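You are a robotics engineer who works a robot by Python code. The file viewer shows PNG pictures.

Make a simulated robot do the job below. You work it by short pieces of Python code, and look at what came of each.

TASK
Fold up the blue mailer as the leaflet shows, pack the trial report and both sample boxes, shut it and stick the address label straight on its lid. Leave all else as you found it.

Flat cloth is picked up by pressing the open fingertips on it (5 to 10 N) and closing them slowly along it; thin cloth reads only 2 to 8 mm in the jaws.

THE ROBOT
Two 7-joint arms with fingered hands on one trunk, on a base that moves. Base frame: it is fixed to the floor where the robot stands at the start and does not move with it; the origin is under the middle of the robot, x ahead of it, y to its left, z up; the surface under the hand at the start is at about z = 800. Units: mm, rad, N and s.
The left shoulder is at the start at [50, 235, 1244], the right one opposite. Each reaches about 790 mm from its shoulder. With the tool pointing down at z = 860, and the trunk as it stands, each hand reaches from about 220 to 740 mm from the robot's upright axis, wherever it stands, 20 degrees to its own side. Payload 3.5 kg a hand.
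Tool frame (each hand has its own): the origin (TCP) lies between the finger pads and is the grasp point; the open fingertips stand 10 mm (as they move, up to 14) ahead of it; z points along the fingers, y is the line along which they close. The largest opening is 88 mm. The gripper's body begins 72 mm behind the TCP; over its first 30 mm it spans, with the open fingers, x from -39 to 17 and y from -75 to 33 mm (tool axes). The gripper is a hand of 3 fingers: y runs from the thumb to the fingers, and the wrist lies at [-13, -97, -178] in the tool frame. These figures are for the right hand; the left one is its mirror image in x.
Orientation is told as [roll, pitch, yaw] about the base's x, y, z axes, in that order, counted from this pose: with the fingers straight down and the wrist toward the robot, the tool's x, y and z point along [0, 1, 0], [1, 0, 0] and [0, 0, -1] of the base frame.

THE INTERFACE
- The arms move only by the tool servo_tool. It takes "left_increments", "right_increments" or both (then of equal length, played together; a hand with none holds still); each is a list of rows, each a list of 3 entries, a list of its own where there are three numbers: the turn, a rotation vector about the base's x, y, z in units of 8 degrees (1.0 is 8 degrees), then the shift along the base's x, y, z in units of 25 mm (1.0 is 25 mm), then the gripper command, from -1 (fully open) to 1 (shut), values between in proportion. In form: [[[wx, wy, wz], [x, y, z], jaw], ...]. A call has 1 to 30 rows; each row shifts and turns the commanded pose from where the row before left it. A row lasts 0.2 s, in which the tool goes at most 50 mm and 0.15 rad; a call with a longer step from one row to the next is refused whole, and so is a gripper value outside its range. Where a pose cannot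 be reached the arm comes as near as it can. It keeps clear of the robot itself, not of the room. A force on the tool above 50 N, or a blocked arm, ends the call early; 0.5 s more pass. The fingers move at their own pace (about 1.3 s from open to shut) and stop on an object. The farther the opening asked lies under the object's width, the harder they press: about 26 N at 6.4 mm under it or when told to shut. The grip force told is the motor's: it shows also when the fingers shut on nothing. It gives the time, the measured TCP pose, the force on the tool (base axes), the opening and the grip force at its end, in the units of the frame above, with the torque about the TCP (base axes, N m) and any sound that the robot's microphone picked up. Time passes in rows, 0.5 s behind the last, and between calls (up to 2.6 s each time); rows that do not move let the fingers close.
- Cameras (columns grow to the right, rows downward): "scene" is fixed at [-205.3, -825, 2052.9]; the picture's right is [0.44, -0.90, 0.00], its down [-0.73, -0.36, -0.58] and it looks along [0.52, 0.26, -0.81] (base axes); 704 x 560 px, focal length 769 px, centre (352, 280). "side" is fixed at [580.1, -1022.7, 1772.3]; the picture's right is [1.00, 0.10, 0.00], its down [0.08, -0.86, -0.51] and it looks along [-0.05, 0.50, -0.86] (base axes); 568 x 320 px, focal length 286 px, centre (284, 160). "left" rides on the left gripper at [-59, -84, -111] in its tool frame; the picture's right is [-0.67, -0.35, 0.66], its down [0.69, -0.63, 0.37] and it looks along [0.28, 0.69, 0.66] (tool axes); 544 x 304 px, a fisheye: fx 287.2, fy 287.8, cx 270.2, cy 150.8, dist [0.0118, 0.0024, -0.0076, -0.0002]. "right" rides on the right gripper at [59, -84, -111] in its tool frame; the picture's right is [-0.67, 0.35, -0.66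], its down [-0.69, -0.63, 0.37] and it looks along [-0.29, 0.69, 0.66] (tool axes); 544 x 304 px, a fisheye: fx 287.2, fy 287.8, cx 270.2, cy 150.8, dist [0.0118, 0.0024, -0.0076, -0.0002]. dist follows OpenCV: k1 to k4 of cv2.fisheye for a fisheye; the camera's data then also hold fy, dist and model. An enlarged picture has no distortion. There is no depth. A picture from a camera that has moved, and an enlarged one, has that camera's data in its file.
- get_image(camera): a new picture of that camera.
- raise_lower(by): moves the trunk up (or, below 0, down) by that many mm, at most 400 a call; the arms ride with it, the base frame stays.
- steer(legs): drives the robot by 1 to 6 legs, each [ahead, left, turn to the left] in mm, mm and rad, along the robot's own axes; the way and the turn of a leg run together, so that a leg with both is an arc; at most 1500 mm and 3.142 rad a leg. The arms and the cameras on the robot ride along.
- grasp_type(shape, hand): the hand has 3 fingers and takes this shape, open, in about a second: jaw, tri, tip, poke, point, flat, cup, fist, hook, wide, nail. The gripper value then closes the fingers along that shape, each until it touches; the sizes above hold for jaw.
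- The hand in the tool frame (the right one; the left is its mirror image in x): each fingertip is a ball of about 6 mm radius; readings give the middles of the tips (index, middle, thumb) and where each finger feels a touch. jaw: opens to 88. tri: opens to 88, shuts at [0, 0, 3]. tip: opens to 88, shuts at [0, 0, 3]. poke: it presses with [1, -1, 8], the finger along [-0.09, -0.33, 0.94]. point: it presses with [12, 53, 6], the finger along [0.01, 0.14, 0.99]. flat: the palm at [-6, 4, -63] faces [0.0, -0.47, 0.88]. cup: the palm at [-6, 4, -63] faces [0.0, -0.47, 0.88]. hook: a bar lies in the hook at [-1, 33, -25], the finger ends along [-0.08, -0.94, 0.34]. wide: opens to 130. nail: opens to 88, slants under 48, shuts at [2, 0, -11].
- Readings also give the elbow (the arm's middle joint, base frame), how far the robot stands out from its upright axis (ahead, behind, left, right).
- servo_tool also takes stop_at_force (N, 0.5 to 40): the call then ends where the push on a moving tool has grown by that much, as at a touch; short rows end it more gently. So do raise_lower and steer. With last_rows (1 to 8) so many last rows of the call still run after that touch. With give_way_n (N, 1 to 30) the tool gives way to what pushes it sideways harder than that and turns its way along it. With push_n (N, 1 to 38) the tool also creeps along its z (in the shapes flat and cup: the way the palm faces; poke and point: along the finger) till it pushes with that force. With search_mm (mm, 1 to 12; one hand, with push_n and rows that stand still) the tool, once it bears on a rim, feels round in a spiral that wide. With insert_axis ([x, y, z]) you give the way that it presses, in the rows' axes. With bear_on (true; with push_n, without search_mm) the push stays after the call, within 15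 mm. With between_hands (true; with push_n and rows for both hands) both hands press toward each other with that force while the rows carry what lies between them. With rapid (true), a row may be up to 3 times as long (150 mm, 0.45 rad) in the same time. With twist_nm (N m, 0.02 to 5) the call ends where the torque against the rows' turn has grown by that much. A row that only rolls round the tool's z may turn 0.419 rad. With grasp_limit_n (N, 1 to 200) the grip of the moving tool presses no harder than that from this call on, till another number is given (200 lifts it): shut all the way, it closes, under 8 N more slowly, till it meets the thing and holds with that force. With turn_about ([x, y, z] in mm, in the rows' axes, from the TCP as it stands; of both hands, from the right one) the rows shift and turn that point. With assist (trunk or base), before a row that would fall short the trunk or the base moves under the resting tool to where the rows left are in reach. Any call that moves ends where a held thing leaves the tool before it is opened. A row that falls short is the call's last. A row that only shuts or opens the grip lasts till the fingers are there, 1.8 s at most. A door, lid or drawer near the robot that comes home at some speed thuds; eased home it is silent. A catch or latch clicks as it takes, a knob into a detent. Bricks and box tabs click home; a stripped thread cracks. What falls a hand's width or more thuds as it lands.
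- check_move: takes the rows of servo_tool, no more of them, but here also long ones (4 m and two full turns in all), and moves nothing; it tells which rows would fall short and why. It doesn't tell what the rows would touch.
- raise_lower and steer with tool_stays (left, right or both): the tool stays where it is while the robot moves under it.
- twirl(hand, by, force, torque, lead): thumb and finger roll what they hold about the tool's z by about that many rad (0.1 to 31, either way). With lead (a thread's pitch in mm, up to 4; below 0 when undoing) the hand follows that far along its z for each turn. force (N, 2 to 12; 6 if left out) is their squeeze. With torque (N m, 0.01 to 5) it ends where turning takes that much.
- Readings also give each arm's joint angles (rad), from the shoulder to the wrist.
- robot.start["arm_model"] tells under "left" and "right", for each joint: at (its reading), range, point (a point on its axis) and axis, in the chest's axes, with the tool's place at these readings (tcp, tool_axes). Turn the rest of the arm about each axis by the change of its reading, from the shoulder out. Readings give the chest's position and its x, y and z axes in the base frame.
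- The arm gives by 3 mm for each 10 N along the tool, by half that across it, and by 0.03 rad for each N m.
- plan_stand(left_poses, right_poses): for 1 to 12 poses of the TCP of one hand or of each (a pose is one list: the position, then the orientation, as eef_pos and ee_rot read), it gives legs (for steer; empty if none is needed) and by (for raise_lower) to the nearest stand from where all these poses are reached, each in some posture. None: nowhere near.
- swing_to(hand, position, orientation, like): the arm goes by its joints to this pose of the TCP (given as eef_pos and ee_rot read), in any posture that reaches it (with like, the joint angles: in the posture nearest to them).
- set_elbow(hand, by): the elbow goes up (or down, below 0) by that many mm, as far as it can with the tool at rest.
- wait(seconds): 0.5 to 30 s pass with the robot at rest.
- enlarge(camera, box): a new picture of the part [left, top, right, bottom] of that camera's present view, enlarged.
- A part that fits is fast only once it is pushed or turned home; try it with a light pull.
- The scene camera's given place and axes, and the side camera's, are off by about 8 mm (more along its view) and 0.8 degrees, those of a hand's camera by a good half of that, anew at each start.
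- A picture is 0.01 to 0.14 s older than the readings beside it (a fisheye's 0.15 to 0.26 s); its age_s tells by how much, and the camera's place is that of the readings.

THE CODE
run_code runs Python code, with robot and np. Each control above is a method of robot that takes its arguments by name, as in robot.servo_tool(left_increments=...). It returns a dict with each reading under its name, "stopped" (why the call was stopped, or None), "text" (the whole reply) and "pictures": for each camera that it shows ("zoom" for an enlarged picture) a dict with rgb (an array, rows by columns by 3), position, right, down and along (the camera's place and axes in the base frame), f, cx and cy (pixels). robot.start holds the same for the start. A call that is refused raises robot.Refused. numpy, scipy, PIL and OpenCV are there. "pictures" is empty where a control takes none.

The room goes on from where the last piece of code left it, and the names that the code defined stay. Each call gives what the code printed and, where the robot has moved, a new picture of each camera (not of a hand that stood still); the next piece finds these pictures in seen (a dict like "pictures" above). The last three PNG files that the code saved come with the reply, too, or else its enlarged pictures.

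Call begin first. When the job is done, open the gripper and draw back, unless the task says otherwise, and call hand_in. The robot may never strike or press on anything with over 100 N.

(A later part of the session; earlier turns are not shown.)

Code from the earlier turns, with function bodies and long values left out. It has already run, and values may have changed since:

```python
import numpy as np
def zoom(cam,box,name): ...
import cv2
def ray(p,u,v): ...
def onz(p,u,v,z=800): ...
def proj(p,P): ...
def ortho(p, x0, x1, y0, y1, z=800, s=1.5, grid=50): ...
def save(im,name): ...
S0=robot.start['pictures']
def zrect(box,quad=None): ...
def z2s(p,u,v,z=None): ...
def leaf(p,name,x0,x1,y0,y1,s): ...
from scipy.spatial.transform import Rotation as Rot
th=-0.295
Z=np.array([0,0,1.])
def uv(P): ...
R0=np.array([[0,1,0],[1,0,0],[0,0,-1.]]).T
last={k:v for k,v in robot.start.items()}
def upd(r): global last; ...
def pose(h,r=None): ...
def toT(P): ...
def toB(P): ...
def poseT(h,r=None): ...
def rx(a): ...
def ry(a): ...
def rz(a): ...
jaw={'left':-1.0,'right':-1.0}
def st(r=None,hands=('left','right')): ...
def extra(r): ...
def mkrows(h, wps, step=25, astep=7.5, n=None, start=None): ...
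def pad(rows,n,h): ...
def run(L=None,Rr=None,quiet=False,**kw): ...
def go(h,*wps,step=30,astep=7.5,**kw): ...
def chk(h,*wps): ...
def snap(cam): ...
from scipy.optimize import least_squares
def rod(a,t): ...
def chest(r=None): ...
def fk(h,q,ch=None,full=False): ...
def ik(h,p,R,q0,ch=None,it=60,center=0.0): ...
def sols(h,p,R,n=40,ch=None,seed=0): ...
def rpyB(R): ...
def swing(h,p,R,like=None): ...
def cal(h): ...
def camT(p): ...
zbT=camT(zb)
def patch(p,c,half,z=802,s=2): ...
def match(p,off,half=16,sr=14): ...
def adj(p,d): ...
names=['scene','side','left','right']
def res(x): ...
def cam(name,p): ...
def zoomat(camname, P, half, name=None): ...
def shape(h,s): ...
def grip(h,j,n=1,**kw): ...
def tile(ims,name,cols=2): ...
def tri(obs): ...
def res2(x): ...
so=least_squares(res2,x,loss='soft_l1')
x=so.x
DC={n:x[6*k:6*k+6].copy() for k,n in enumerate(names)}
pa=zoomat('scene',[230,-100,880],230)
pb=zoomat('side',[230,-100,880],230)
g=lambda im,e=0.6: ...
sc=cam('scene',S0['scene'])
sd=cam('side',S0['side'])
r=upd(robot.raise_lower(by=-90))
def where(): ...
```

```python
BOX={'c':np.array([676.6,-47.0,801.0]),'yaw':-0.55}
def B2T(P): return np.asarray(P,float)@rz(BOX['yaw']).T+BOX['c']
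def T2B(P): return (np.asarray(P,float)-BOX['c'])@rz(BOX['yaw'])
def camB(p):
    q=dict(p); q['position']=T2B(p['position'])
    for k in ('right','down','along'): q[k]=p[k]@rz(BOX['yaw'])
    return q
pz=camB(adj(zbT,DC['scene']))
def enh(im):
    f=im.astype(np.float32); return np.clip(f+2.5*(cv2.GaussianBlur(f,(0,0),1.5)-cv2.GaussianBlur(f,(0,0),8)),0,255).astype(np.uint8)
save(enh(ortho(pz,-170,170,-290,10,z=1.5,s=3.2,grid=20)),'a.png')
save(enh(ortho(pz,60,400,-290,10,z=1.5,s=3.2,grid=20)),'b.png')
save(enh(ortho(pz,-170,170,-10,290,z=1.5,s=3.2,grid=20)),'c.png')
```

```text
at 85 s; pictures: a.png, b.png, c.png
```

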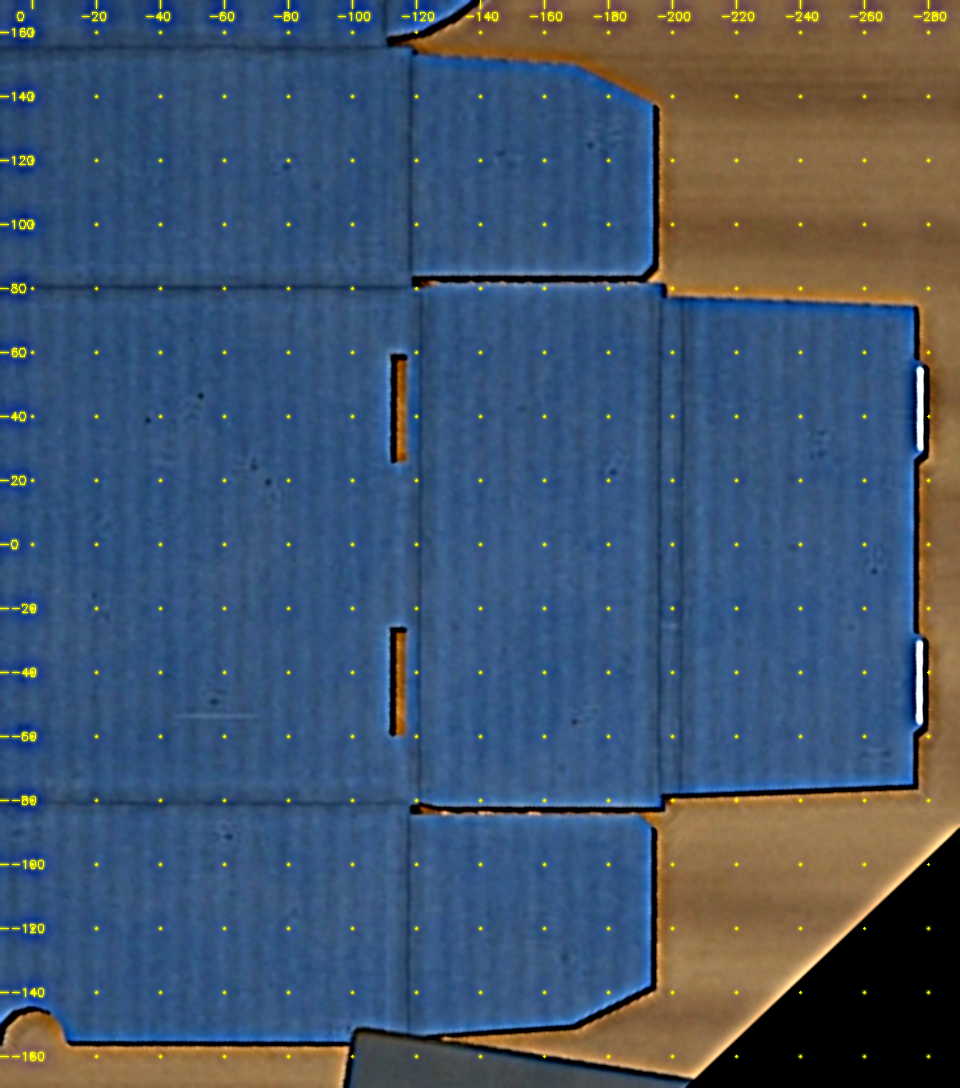

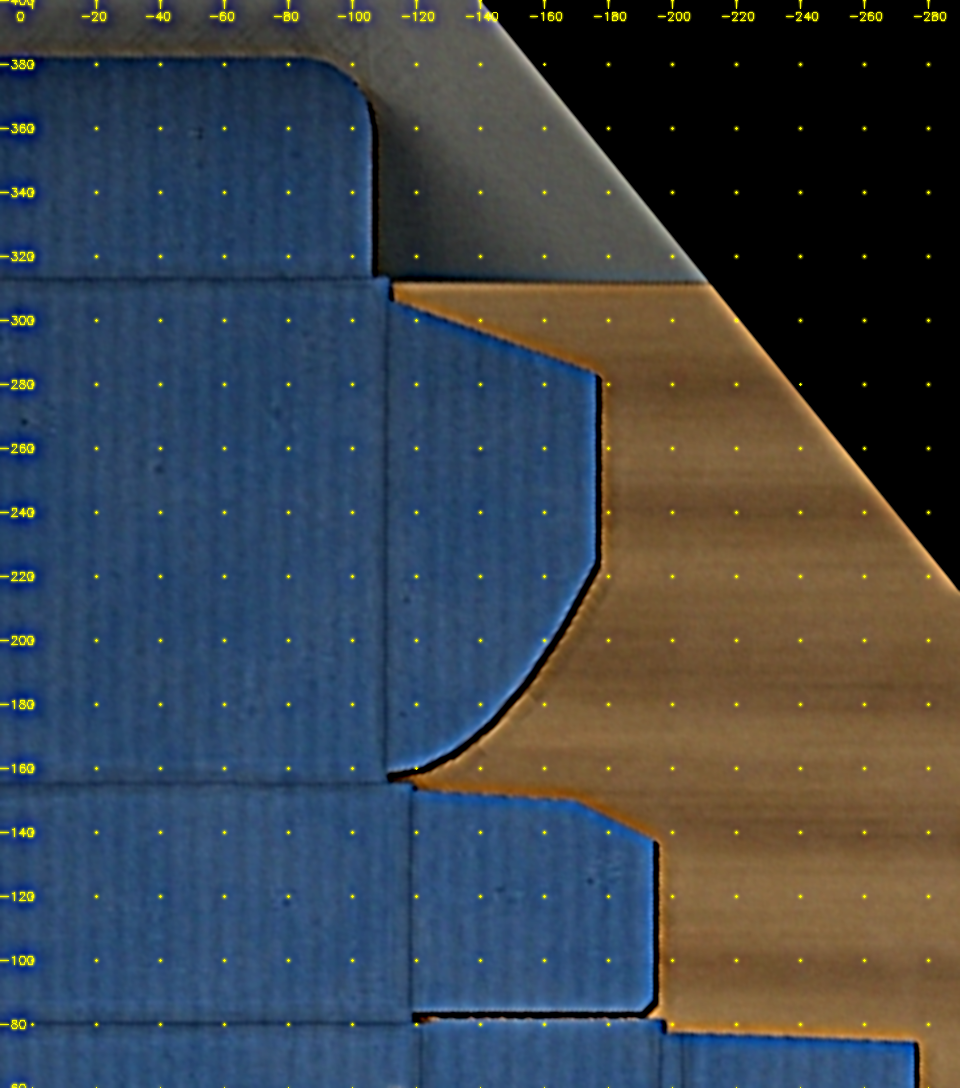

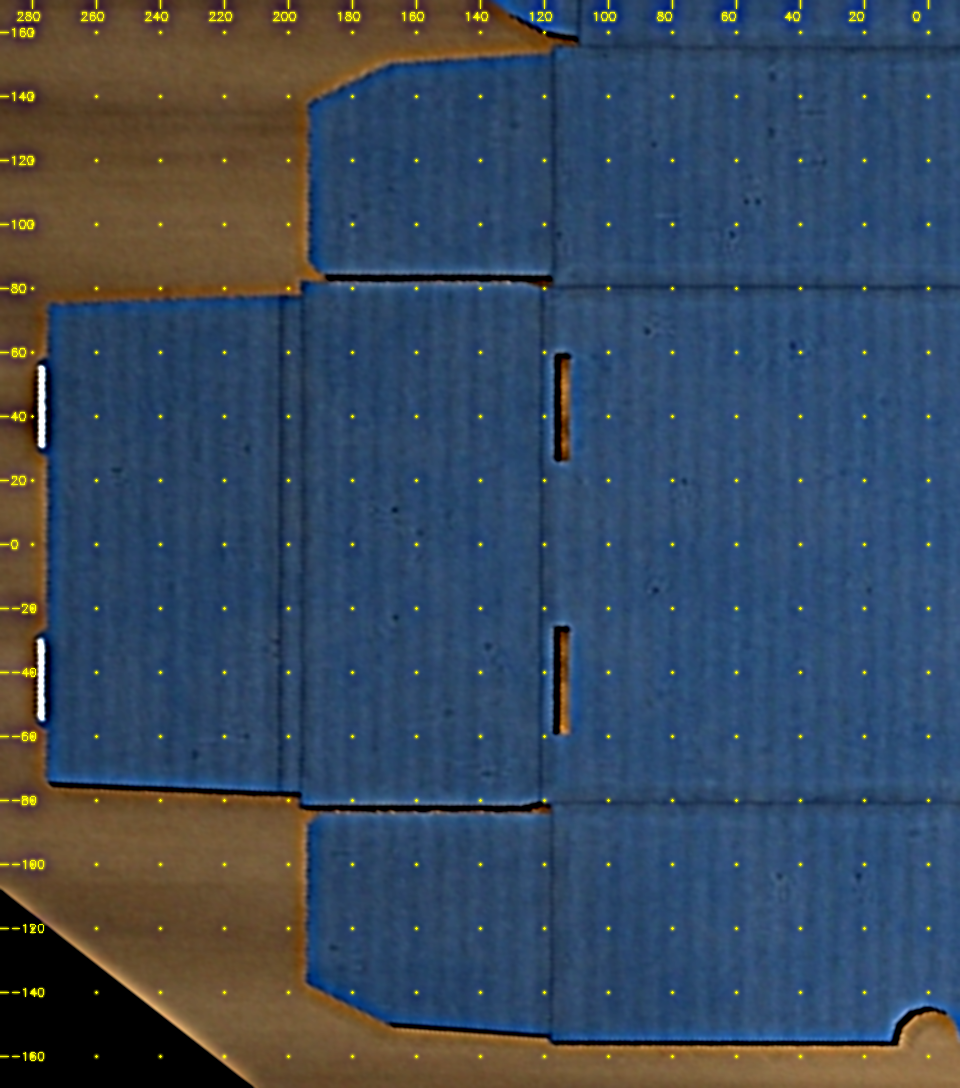

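```python
def Rx(a): return rx(a)
ANG=dict(F=0,K=0,eFL=0,eFR=0,eKL=0,eKR=0,oL=0,oR=0,s1L=0,s1R=0,s2L=0,s2R=0,lid=0,dL=0,dR=0,tuck=0)
def hinge(P,pt,ax,deg):
    R=Rot.from_rotvec(np.array(ax,float)*deg,degrees=True).as_matrix(); return (np.asarray(P,float)-pt)@R.T+pt
def chain(name,A):
    # list of hinges from panel to base
    z=0.8
    hF=(np.array([-80.5,0,z]),[0,1,0],A['F']); hK=(np.array([80.5,0,z]),[0,-1,0],A['K']); hL=(np.array([155.3,0,z]),[0,-1,0],A['lid'])
    s=1 if name.endswith('L') else -1; S='L' if s>0 else 'R'
    hb=lambda b,k:(np.array([0,s*b,z]),[s,0,0],A[k+S])
    if name=='base': return []
    if name=='F': return [hF]
    if name=='K': return [hK]
    if name=='lid': return [hL,hK]
    if name=='tuck': return [(np.array([313,0,z]),[0,-1,0],A['tuck']),hL,hK]
    k=name[:-1]
    return {'eF':lambda:[hb(117.7,'eF'),hF],'eK':lambda:[hb(117.7,'eK'),hK],'d':lambda:[hb(110.3,'d'),hL,hK],'o':lambda:[hb(121,'o')],'s1':lambda:[hb(196,'s1'),hb(121,'o')],'s2':lambda:[hb(202.7,'s2'),hb(196,'s1'),hb(121,'o')]}[k]()
POLY={'base':[(-80.5,-121),(80.5,-121),(80.5,121),(-80.5,121)],'F':[(-80.5,-117.7),(-155,-117.7),(-155,-10),(-147,-6),(-145,0),(-147,6),(-155,10),(-155,117.7),(-80.5,117.7)],'K':[(80.5,-117.7),(155.3,-117.7),(155.3,117.7),(80.5,117.7)],'lid':[(155.3,-110.3),(313,-110.3),(313,110.3),(155.3,110.3)],'tuck':[(313,-105.5),(362,-105.5),(376,-99.5),(382.5,-85),(382.5,85),(376,99.5),(362,105.5),(313,105.5)]}
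for S,s in (('L',1),('R',-1)):
    e=[(84,117.7),(84,190),(88,194),(138,194),(150,169),(153,117.7)]
    POLY['eF'+S]=[(-a,s*b) for a,b in e]; POLY['eK'+S]=[(a,s*b) for a,b in e]
    POLY['o'+S]=[(a,s*b) for a,b in [(-81.5,121),(-81.5,196),(81.5,196),(81.5,121)]]
    POLY['s1'+S]=[(a,s*b) for a,b in [(-77.5,196),(-77.5,202.7),(77.5,202.7),(77.5,196)]]
    POLY['s2'+S]=[(a,s*b) for a,b in [(-77.5,202.7),(-74.7,275.5),(74.7,275.5),(77.5,202.7)]]
    POLY['d'+S]=[(a,s*b) for a,b in [(158,110.3),(160,120),(166,131),(177,144),(198,160),(226,176.3),(283,176.3),(306,110.3)]]
def pp(name,P,A=None):
    A=A or ANG; P=np.asarray(P,float)
    if P.shape[-1]==2: P=np.concatenate([P,np.full(P.shape[:-1]+(1,),0.8)],-1)
    for pt,ax,d in chain(name,A): P=hinge(P,pt,ax,d)
    return B2T(P)
def overlay(p,A=None,names_=None,scale=1,gamma=0.8,tips=True):
    im=(255*(p['rgb']/255.)**gamma).astype(np.uint8)
    if scale!=1: im=cv2.resize(im,None,fx=scale,fy=scale,interpolation=cv2.INTER_CUBIC)
    im=np.ascontiguousarray(im)
    for n in (POLY if names_ is None else names_):
        Q=pp(n,POLY[n],A); Q=np.vstack([Q,Q[:1]])
        for i in range(len(Q)-1):
            k=max(2,int(np.linalg.norm(Q[i+1]-Q[i])/5)); S=np.linspace(Q[i],Q[i+1],k)
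            S=S[(S-p['position'])@p['along']>10]
            for u,v in (proj(p,S)+.5)*scale-.5:
                if abs(u)<5000 and abs(v)<5000: cv2.circle(im,(int(round(u)),int(round(v))),1 if scale>1 else 0,(255,255,0),-1)
    if tips:
        for h in ('left','right'):
            for t in tipsT(h):
                if (t-p['position'])@p['along']>10:
                    u,v=(proj(p,t)+.5)*scale-.5
                    if abs(u)<5000 and abs(v)<5000: cv2.circle(im,(int(round(u)),int(round(v))),2,(255,0,0),-1)
    return im
def tipsT(h,r=None):
    r=r or last; p,R=poseT(h,r); return np.array(r[h+'_fingertips'])@R.T+p
def predict(h,*wps,verbose=True):
    q=np.array(last[h+'_joint angles']); p,R=poseT(h); off=p-fk(h,q)[0]; out=[]
    for w in wps:
        p1=p if w[0] is None else np.array(w[0],float); R1=R if len(w)<2 or w[1] is None else w[1]
        rv=Rot.from_matrix(R1@R.T).as_rotvec(); k=max(1,int(max(np.linalg.norm(p1-p)/30,np.linalg.norm(rv)/.15)))
        for i in range(1,k+1):
            q,e=ik(h,p+(p1-p)*i/k-off,Rot.from_rotvec(rv*i/k).as_matrix()@R,q); pts=fk(h,q,full=True)[2]; out.append((e,pts[3],pts[5],q))
        p,R=p1,R1
        if verbose: print(h,'err %.3f'%e,'elbow',np.round(pts[3]),'wrist',np.round(pts[5]),'q',np.round(q,2))
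    return out
RL=rz(-65)@R0
predict('left',(B2T([15,55,100]),RL),(B2T([15,55,12]),RL))
grip('left',0.2,quiet=True)
go('left',(B2T([15,55,100]),RL))
```

```text
left err 0.000 elbow [ 425.  263. 1050.] wrist [ 662.  103. 1081.] q [ 1.11  0.88 -0.77  1.47  1.91 -1.34 -0.12]
left err 0.000 elbow [ 414.  248. 1004.] wrist [662. 103. 993.] q [ 0.99  0.78 -0.78  1.35  1.78 -1.21 -0.29]
L p [692.    6.7 900.9] rpy [ -0.2  -0.2 -64.9] F [ 1.1 -0.8 -0.3] w 34.0 gf 0.0 elb [ 422.  258. 1047.] q [ 1.11  0.88 -0.76  1.47  1.9  -1.34 -0.11]
  > left joints allow a turn about the tool's z of: [1.222, -2.094]
  > stops so far: 1
at 90 s; pictures: scene, left, side
```

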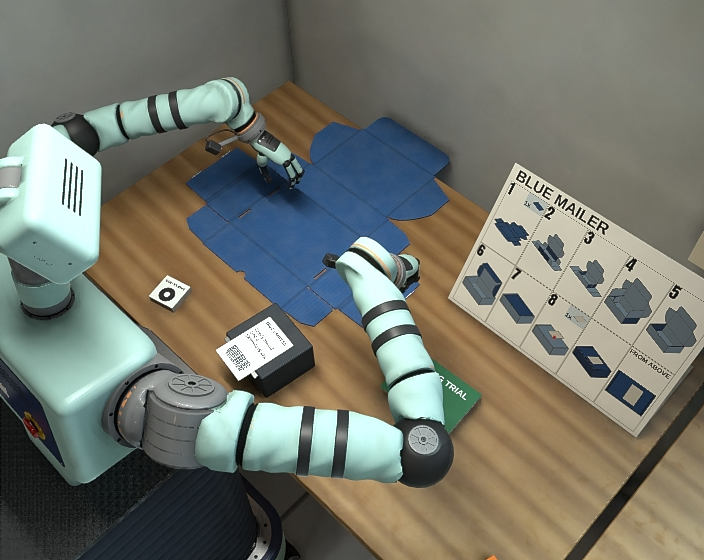

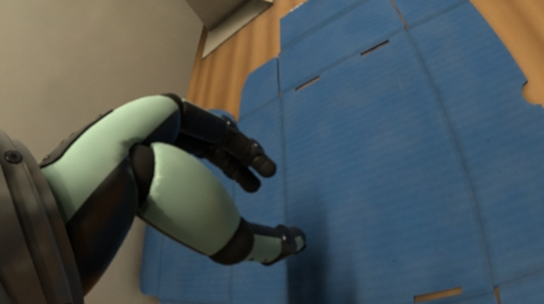

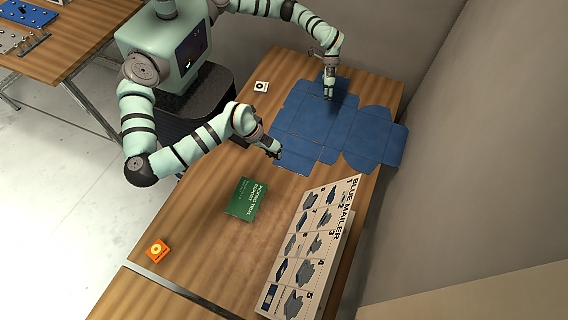

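```python
def still(h,n): return [[[0,0,0],[0,0,0],jaw[h]]]*n
def hold(h,F=8,n=6):
    return run(**{('L' if h=='left' else 'Rr'):still(h,n)},push_n=F,bear_on=True)
RL=rz(-82)@R0
go('left',(B2T([15,60,25]),RL),quiet=True)
go('left',(B2T([15,60,5]),RL),step=3,stop_at_force=3)
hold('left',10)
shape('right','nail'); grip('right',0.0,quiet=True); upd(robot.wait(seconds=0.6)); print(last['right_fingertips'])
RR=ry(-7)@R0
tip=np.array(last['right_fingertips'][2])
def at(P,R,tip): return np.asarray(P,float)-R@tip
predict('right',(at(B2T([-150,-60,130]),RR,tip),RR),(at(B2T([-170,-40,25]),RR,tip),RR))
go('right',(at(B2T([-130,-150,150]),RR,tip),RR),(at(B2T([-150,-50,120]),RR,tip),RR),(at(B2T([-170,-40,22]),RR,tip),RR))
print(T2B(tipsT('right')))
```

```text
L p [692.6  12.4 812.8] rpy [  0.1   0.5 -81.7] F [-0.3  0.6  0.1] w 34.3 gf 0.1 elb [ 422.  227. 1007.] q [ 1.04  0.71 -0.74  1.18  2.   -1.42 -0.61]
STOPPED stopped in row 6 (left hand): the force on the tool changed by as much as was asked; the commanded pose now lies on the row's line, as far along as the tool got
  > left joints allow a turn about the tool's z of: [0.698, -3.316]
  > stops so far: 1
  > stopped in row 6 (left hand): the force on the tool changed by as much as was asked; the commanded pose now lies on the row's line, as far along as the tool got
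L p [693.3  11.7 812.7] rpy [  0.2   0.1 -81.7] F [-0.1  0.1  9.4] w 36.3 gf 0.1 elb [ 423.  223. 1006.] q [ 1.04  0.71 -0.74  1.17  2.   -1.42 -0.62]
  > left_touch: [[-7.7, 23.9, 8.7], [6.7, 21.5, 9.2], [-3.9, -26.2, 9.4]]
  > left joints allow a turn about the tool's z of: [0.698, -3.316]
  > stops so far: 1
right nail [[0.7, 47.7, 2.5], [-7.1, -3.7, -39.9], [-0.8, -49.4, 1.9]] 77.7
  > left_touch: [[-7.9, 25.2, 10.1], [6.0, 22.1, 9.6], [-3.4, -27.2, 9.8]]
  > stops so far: 1
[[0.6, 28.0, -11.5], [-7.1, -3.7, -39.9], [0.3, -28.0, -10.8]]
right err 0.000 elbow [ 484. -400. 1076.] wrist [ 436. -117. 1091.] q [ 1.46  0.43 -1.25  2.01  1.43 -2.28  2.54]
right err 0.000 elbow [ 463. -379. 1012.] wrist [416. -97. 986.] q [ 1.3   0.3  -1.43  1.87  1.1  -2.12  2.52]
R p [534.7 -84.4 816.2] rpy [-0.1 -6.9 -0.1] F [ 0.3 -0.2 -0.1] w 43.4 gf 0.0 elb [ 462. -381. 1012.] q [ 1.29  0.3  -1.44  1.86  1.09 -2.12  2.52]
  > left_touch: [[-8.4, 25.1, 10.1], -, [-2.8, -27.9, 10.4]]
  > right joints allow a turn about the tool's z of: [0.524, -1.571]
  > stops so far: 1
[[-115.08783327  -37.88720114   29.96802691]
 [-149.89451575  -45.82998925   54.38414805]
 [-170.59674598  -38.66596185   22.56977433]]
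at 102 s; pictures: scene, right, left, side
```

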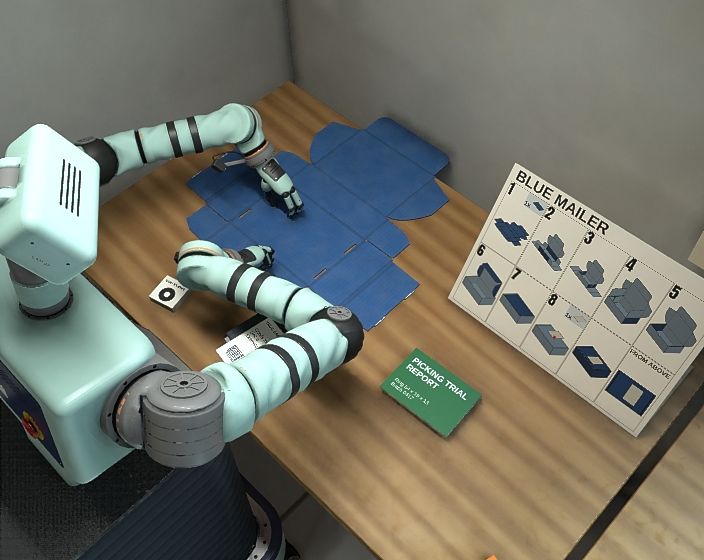

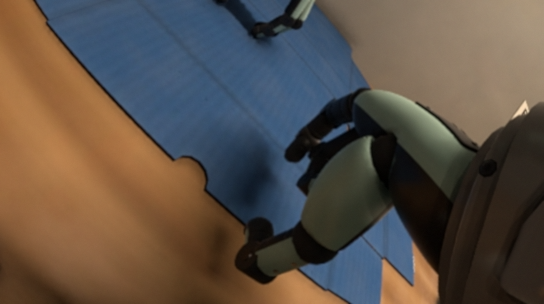

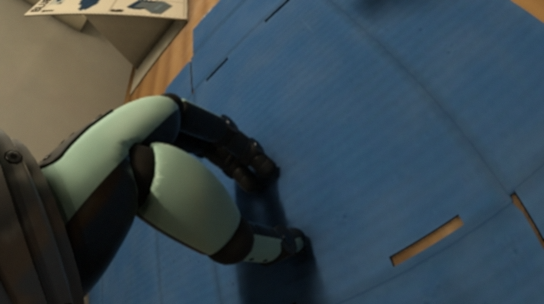

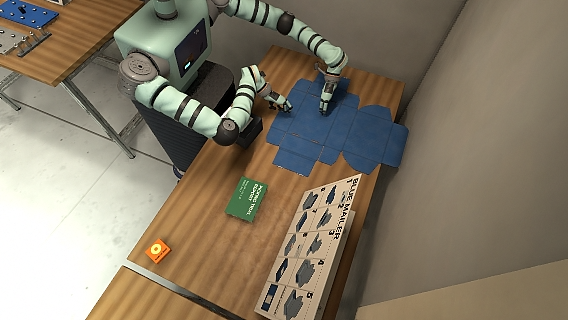

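```python
_old_upd=upd
def upd(r):
    global last
    last={**{k:v for k,v in last.items() if not k.endswith('_touch')},**{k:v for k,v in r.items() if k!='pictures'}}
    return r
def extra(r):
    keys=('clock','left_','right_','trunk travel','robot x','stands out','chest ','stops so far','left joints allow','right joints allow','stopped in')
    for l in r['text'].split('\n'):
        if l.startswith(keys) and '_touch' not in l and 'sound' not in l: continue
        if l.startswith('at ') and 'pictures' in l: continue
        print('  >',l)
np.set_printoptions(suppress=True,precision=2)
p,R=poseT('right')
go('right',(p-[0,0,22],RR),step=1.5,stop_at_force=2)
r=run(Rr=still('right',4),push_n=3)
print(T2B(tipsT('right')),last['right_fingertips'])
z=zoomat('right',tipsT('right')[2],40,'a.png')
z=zoomat('side',tipsT('right')[2]+[25,0,10],45,'b.png')
```

```text
R p [535.  -83.9 798.1] rpy [-0.1 -6.8 -0.2] F [-0.3  0.1  0.8] w 43.8 gf 0.1 elb [ 457. -381. 1000.] q [ 1.26  0.29 -1.47  1.83  1.03 -2.07  2.5 ]
STOPPED stopped in row 14 (right hand): the force on the tool changed by as much as was asked; the commanded pose now lies on the row's line, as far along as the tool got
  > left_touch: [[-7.5, 25.2, 10.0], [5.5, 21.6, 11.1], -]
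  > right_touch: [-, -, [-1.8, -24.8, -3.8]]
R p [533.1 -85.2 799. ] rpy [ 0.  -6.8 -0.2] F [-0.3  0.6  3.3] w 44.2 gf 0.1 elb [ 457. -381. 1000.] q [ 1.26  0.29 -1.47  1.83  1.03 -2.07  2.5 ]
  > left_touch: [[-7.7, 24.7, 10.0], -, [-2.3, -27.5, 9.9]]
  > right_touch: [-, -, [-2.2, -25.1, -3.8]]
[[-116.7   -38.79   12.74]
 [-151.49  -46.72   37.18]
 [-173.15  -39.06    5.59]] [[0.6, 28.0, -11.5], [-7.1, -3.7, -39.9], [0.7, -28.9, -11.1]]
at 107 s; pictures: scene, right, side, a.png, b.png
```

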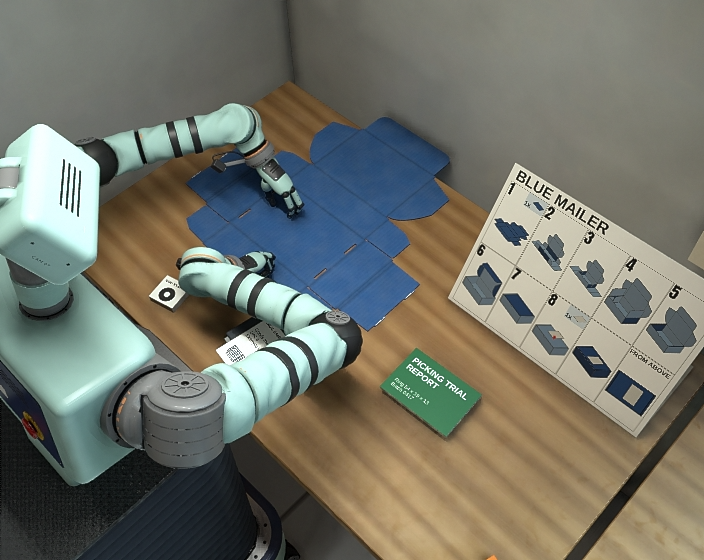

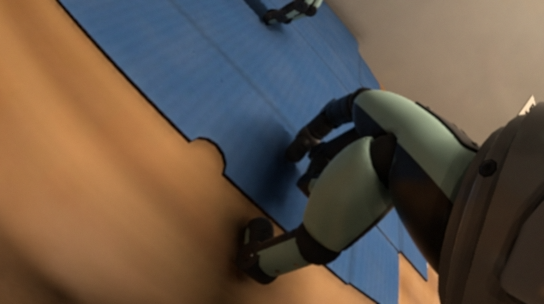

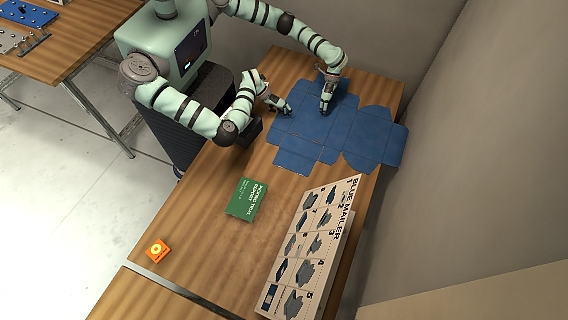

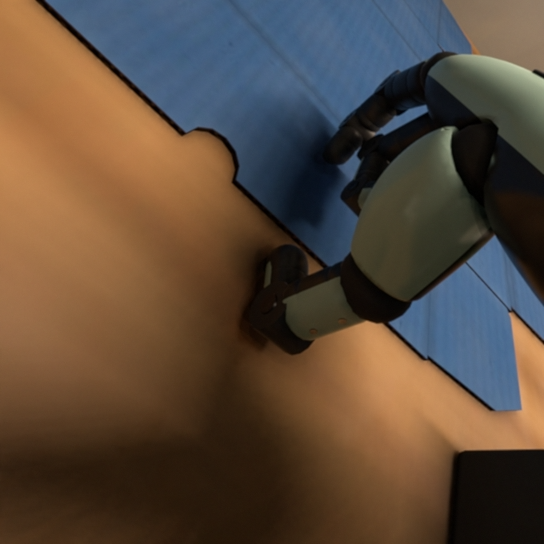

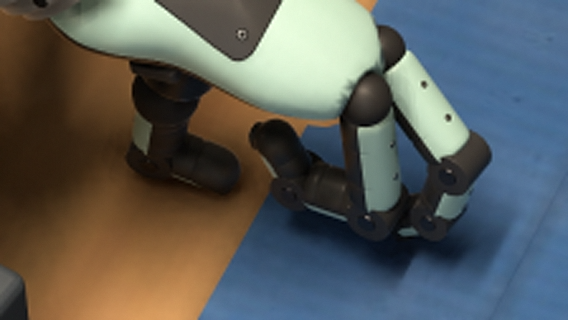

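```python
BOX['c'][2]=800.0
def rel(h,d,rv=(0,0,0),n=1,j=None):
    j=jaw[h] if j is None else j
    return [[list(toB(rv)/n/8),list(toB(d)/n/25),float(j)]]*n
def rr(h,rows,**kw): return run(**{('L' if h=='left' else 'Rr'):rows},**kw)
def info(h):
    p,R=poseT(h); print('   tips',np.round(T2B(tipsT(h)),1).tolist(),'touch',last.get(h+'_touch'))
rr('right',rel('right',[13,0,0],n=5),push_n=3); info('right')
ims=[]
for k in range(3):
    rr('right',rel('right',[2.5,0,0],n=2)+still('right',2),push_n=3); info('right')
    ims.append(zoomat('side',tipsT('right')[2]+[10,0,0],30)['rgb'])
ims.append(zoomat('right',tipsT('right')[2],25)['rgb'])
tile(ims,'a.png')
```

```text
R p [546.1 -84.9 799.6] rpy [ 0.3 -6.9 -0.1] F [-4.8 -0.7  2.1] w 43.9 gf 0.1 elb [ 461. -382. 1006.] q [ 1.27  0.3  -1.46  1.8   1.01 -2.01  2.45]
  > left_touch: [[-8.2, 25.1, 10.1], [5.7, 22.4, 9.5], -]
  > right_touch: [-, -, [0.0, -25.9, -6.8]]
   tips [[-103.8, -38.4, 14.4], [-138.6, -46.5, 38.7], [-160.2, -38.7, 7.1]] touch [None, None, [0.0, -25.9, -6.8]]
R p [548.4 -85.3 798.5] rpy [ 0.3 -6.9 -0. ] F [-6.  -1.1  2.8] w 43.9 gf 0.0 elb [ 461. -382. 1006.] q [ 1.28  0.3  -1.46  1.8   1.   -2.    2.44]
  > left_touch: [[-8.7, 25.0, 9.6], [6.0, 23.5, 11.1], [-2.2, -28.7, 10.3]]
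  > right_touch: [-, -, [-1.5, -24.6, -6.4]]
   tips [[-101.4, -38.8, 13.3], [-136.2, -47.0, 37.6], [-158.7, -39.9, 6.9]] touch [None, None, [-1.5, -24.6, -6.4]]
R p [548.8 -85.9 800. ] rpy [ 0.3 -6.9 -0. ] F [-10.3  -1.9   1.2] w 44.7 gf 0.0 elb [ 460. -384. 1006.] q [ 1.28  0.31 -1.46  1.79  1.   -1.99  2.43]
  > left_touch: [[-7.9, 24.3, 9.8], -, [-4.0, -28.0, 9.9]]
  > right_touch: [-, -, [-1.2, -25.7, -4.8]]
   tips [[-101.0, -39.3, 14.8], [-135.8, -47.5, 39.1], [-158.1, -40.6, 7.1]] touch [None, None, [-1.2, -25.7, -4.8]]
R p [548.3 -85.7 800. ] rpy [ 0.3 -6.8  0.1] F [-15.3  -1.5   1.7] w 43.8 gf 0.0 elb [ 460. -384. 1006.] q [ 1.28  0.31 -1.46  1.79  1.   -1.99  2.43]
  > left_touch: [[-8.0, 24.2, 10.2], -, [-3.8, -26.9, 9.6]]
  > right_touch: [-, -, [-1.8, -26.6, -4.5]]
   tips [[-101.5, -39.1, 14.7], [-136.2, -47.3, 39.2], [-158.9, -40.1, 7.8]] touch [None, None, [-1.8, -26.6, -4.5]]
at 112 s; pictures: scene, right, side, a.png
```

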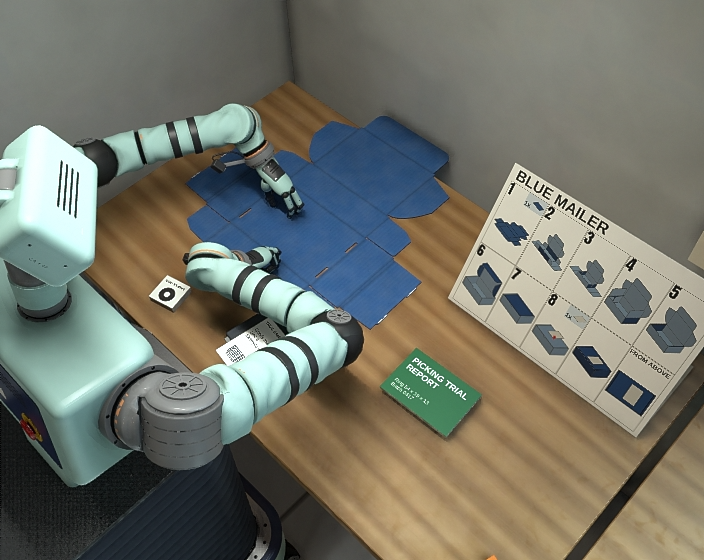

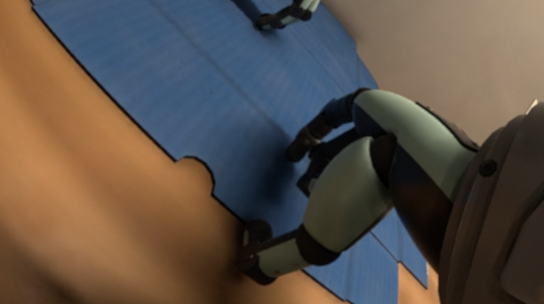

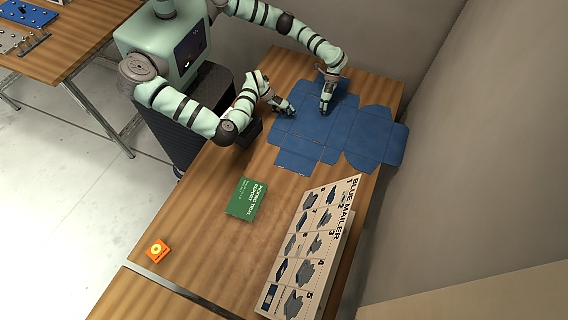

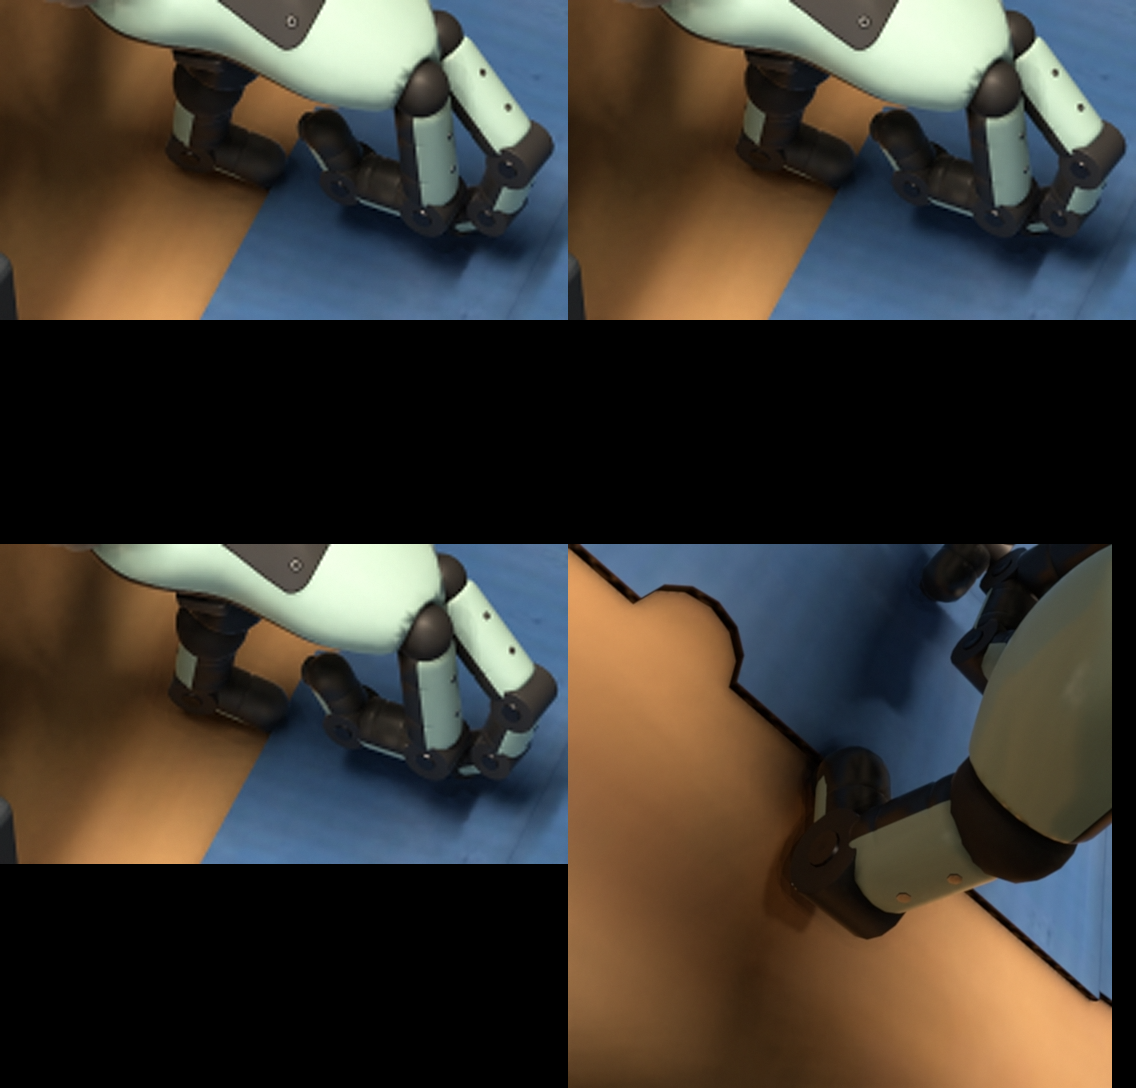

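```python
rr('right',rel('right',[-3,0,0],n=2)+still('right',2)); info('right')
ims=[]
for k in range(3):
    rr('right',rel('right',[0.6*k,0,4],n=3)+still('right',2)); info('right')
    ims.append(zoomat('right',tipsT('right')[2],30)['rgb'])
ims.append(zoomat('side',tipsT('right')[2]+[10,0,0],60)['rgb'])
tile(ims,'a.png')
```

```text
R p [547.8 -86.4 799.5] rpy [ 0.3 -6.9  0.1] F [-15.2  -2.1  -0.7] w 44.2 gf 0.1 elb [ 460. -382. 1006.] q [ 1.28  0.3  -1.46  1.8   1.   -2.    2.44]
  > left_touch: [[-7.9, 25.4, 9.7], -, [-4.3, -27.1, 10.3]]
  > right_touch: [-, -, [-1.4, -24.3, -5.2]]
   tips [[-102.0, -39.8, 14.3], [-136.8, -48.0, 38.6], [-157.4, -40.4, 8.7]] touch [None, None, [-1.4, -24.3, -5.2]]
R p [548.8 -85.3 803.4] rpy [ 0.3 -6.9  0.1] F [-10.9   0.5  -0.6] w 44.1 gf 0.1 elb [ 459. -381. 1007.] q [ 1.28  0.3  -1.45  1.8   1.01 -2.01  2.44]
  > left_touch: [[-8.8, 24.6, 9.7], -, [-3.3, -26.6, 10.3]]
  > right_touch: [-, -, [-2.3, -24.9, -4.8]]
   tips [[-101.0, -38.7, 18.2], [-135.8, -46.9, 42.5], [-157.2, -39.5, 12.6]] touch [None, None, [-2.3, -24.9, -4.8]]
R p [549.6 -85.6 807.4] rpy [ 0.2 -6.9  0.1] F [-11.1   0.3   0.2] w 44.3 gf 0.0 elb [ 461. -384. 1009.] q [ 1.28  0.31 -1.44  1.8   1.02 -2.01  2.44]
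  > left_touch: [[-7.7, 25.0, 9.4], [7.0, 21.7, 9.9], [-2.4, -29.5, 10.1]]
  > right_touch: [-, -, [-2.4, -26.0, -4.3]]
   tips [[-100.2, -39.0, 22.2], [-135.0, -47.1, 46.5], [-157.0, -39.2, 15.9]] touch [None, None, [-2.4, -26.0, -4.3]]
R p [549.4 -84.8 811.6] rpy [ 0.2 -6.9  0.1] F [-11.2  -0.4  -0.2] w 44.4 gf 0.1 elb [ 464. -384. 1009.] q [ 1.29  0.31 -1.44  1.81  1.03 -2.02  2.44]
  > left_touch: [[-7.9, 24.8, 10.1], [6.1, 22.1, 10.0], [-2.8, -27.8, 9.4]]
  > right_touch: [-, -, [-1.7, -26.3, -3.5]]
   tips [[-100.4, -38.2, 26.4], [-135.2, -46.4, 50.7], [-157.1, -39.9, 19.0]] touch [None, None, [-1.7, -26.3, -3.5]]
at 117 s; pictures: scene, right, side, a.png
```

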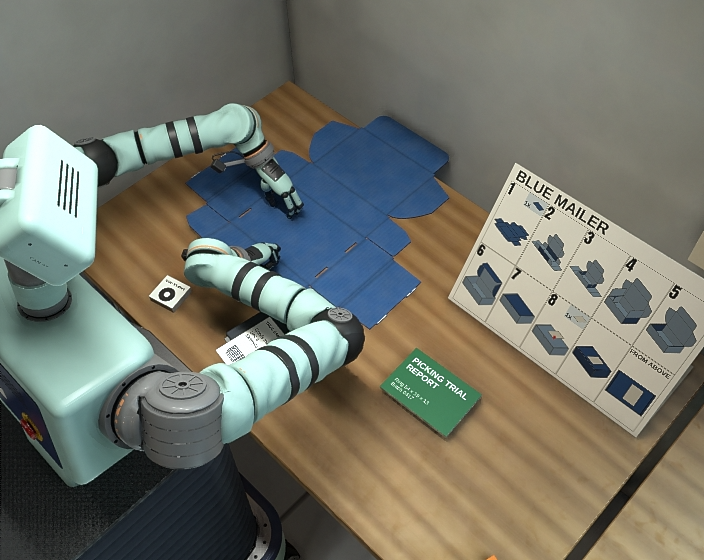

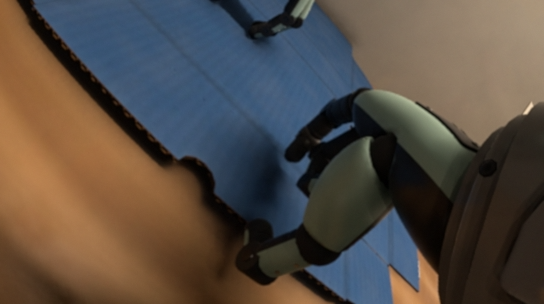

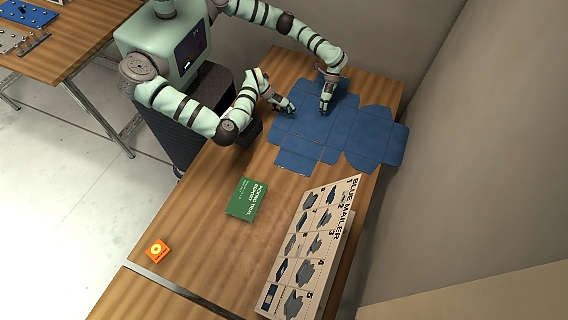

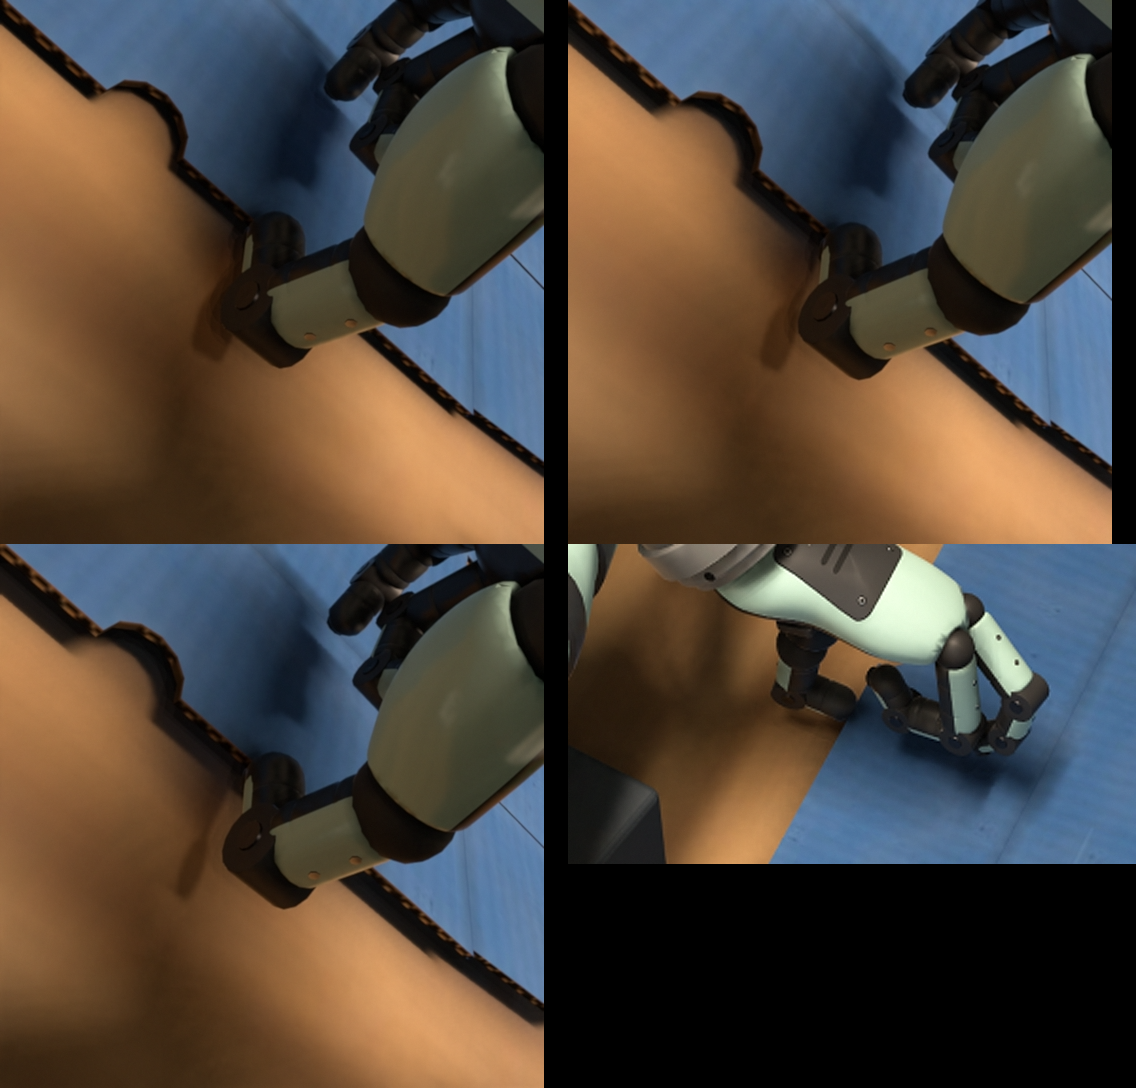

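```python
def arc_rows(h,r,t0,t1,n,dirv=(1,0,0)):
    rows=[]; ts=np.radians(np.linspace(t0,t1,n+1)); d=rz(BOX['yaw'])@np.array(dirv,float)
    for a,b in zip(ts[:-1],ts[1:]): rows+=rel(h,-r*(np.cos(b)-np.cos(a))*d+r*(np.sin(b)-np.sin(a))*Z)
    return rows
for t0,t1 in ((10,30),(30,50),(50,70)):
    rr('right',arc_rows('right',73.5,t0,t1,6)+still('right',3)); info('right')
    print('L',toT(last['left_force']))
z=zoomat('side',B2T([-60,0,30]),170); save(overlay(z,{**ANG,'F':70},scale=2),'a.png')
```

```text
R p [557.4 -85.6 835.8] rpy [ 0.3 -6.8  0.1] F [-14.    0.4   3.6] w 43.9 gf 0.1 elb [ 466. -385. 1024.] q [ 1.32  0.33 -1.38  1.83  1.1  -2.06  2.42]
  > left_touch: [[-8.2, 25.6, 10.4], -, [-2.4, -28.9, 10.0]]
  > right_touch: [-, -, [-3.8, -25.0, -4.1]]
   tips [[-92.4, -39.0, 50.5], [-127.2, -47.2, 74.9], [-149.2, -40.1, 44.1]] touch [None, None, [-3.8, -25.0, -4.1]]
L [ 2.82  0.02 10.8 ]
R p [575.  -84.3 859.1] rpy [ 0.3 -6.7 -0.1] F [-8.8  0.6  6.6] w 43.9 gf 0.0 elb [ 473. -388. 1037.] q [ 1.36  0.35 -1.33  1.81  1.14 -2.04  2.37]
  > left_touch: [[-9.0, 25.4, 9.5], -, [-3.4, -27.5, 11.0]]
  > right_touch: [-, -, [-2.1, -24.2, -4.9]]
   tips [[-74.7, -37.5, 73.8], [-109.5, -45.6, 98.3], [-130.5, -39.2, 68.3]] touch [None, None, [-2.1, -24.2, -4.9]]
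L [ 1.96  0.07 11.7 ]
R p [600.6 -86.5 867.8] rpy [ 0.2 -7.1 -0.1] F [-0.6  0.5 -1.1] w 43.9 gf 0.1 elb [ 476. -390. 1048.] q [ 1.4   0.36 -1.32  1.75  1.13 -1.97  2.29]
  > left_touch: [[-7.9, 24.0, 9.4], -, [-2.9, -28.3, 9.7]]
   tips [[-49.3, -39.5, 82.7], [-84.2, -47.6, 106.9], [-105.2, -40.5, 76.6]] touch None
L [-0.96 -0.29 10.2 ]
at 123 s; pictures: scene, right, side, a.png
```

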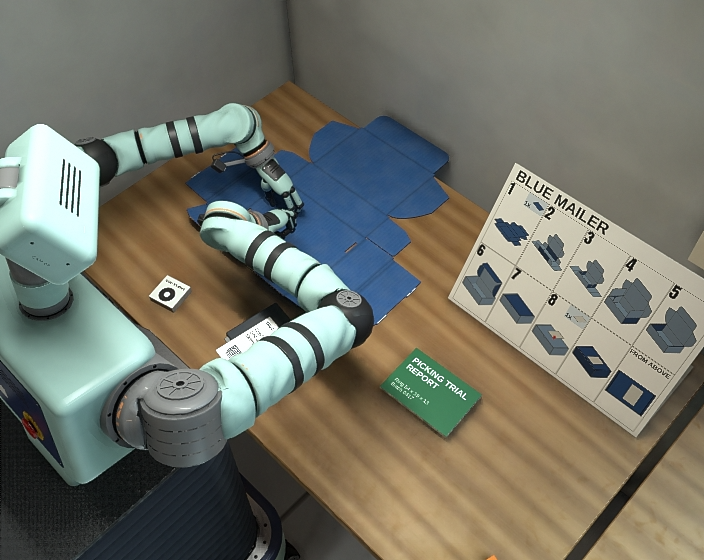

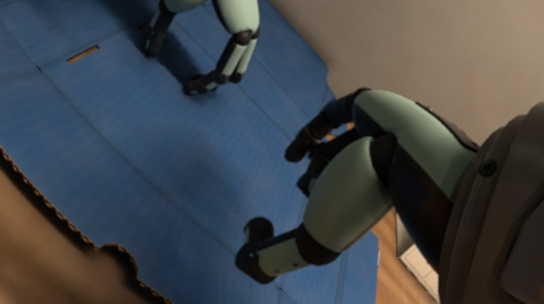

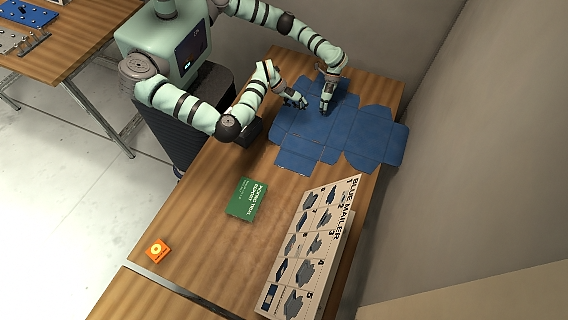

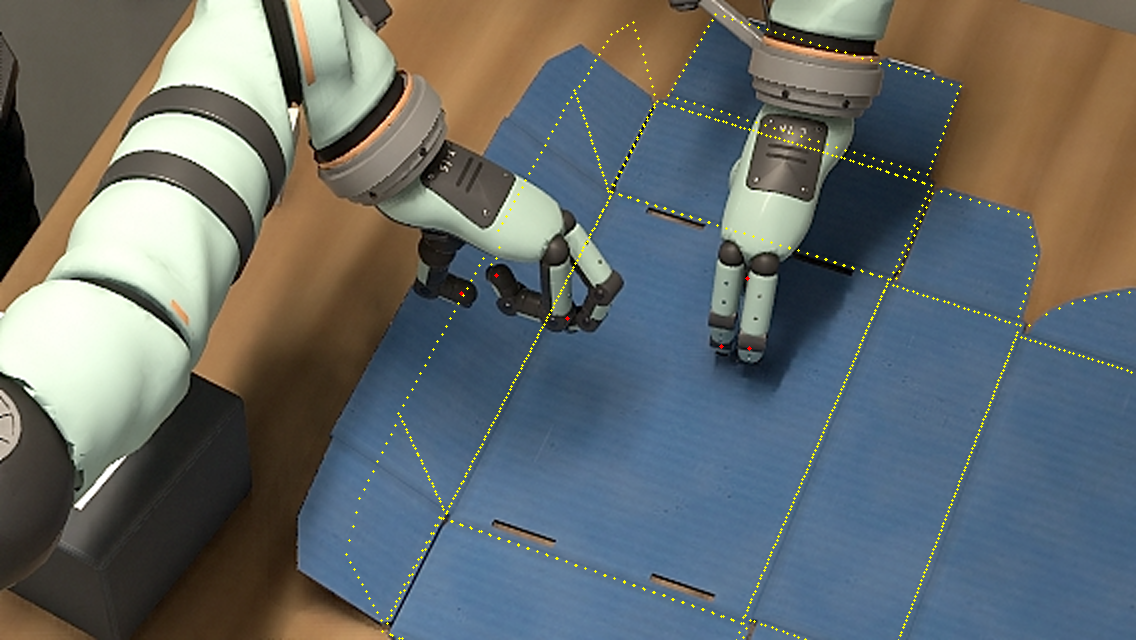

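```python
from scipy.ndimage import map_coordinates
from scipy.optimize import minimize
def prep(p):
    im=p['rgb'].astype(np.float32); L=np.log(im+12)
    blue=((im[...,2]-im[...,0])/(im.sum(-1)+30)>0.07)&(im[...,2]>=im[...,1])
    near=cv2.dilate(blue.astype(np.uint8),np.ones((7,7)))>0
    out=[]
    for s in (1.0,3.0):
        G=cv2.GaussianBlur(L,(0,0),s); gx=cv2.Sobel(G,cv2.CV_32F,1,0)/8*s; gy=cv2.Sobel(G,cv2.CV_32F,0,1)/8*s
        out.append([(gx*gx).sum(-1)*near,(gx*gy).sum(-1)*near,(gy*gy).sum(-1)*near])
    p['_g']=out; p['_blue']=blue; return p
_S={}
for n,Q in POLY.items():
    Q=np.array(Q+Q[:1],float); pts=[];tg=[]
    for i in range(len(Q)-1):
        L=np.linalg.norm(Q[i+1]-Q[i]); k=max(1,int(L/4))
        for t in (np.arange(k)+.5)/k: pts.append(Q[i]+(Q[i+1]-Q[i])*t); tg.append((Q[i+1]-Q[i])/L)
    _S[n]=(np.array(pts),np.array(tg))
from matplotlib.path import Path as MP
```

```text
Traceback (most recent call last):
  File "code30", line 20, in <module>
    from matplotlib.path import Path as MP
ModuleNotFoundError: No module named 'matplotlib'
at 123 s; pictures: none, as the robot has not moved
```

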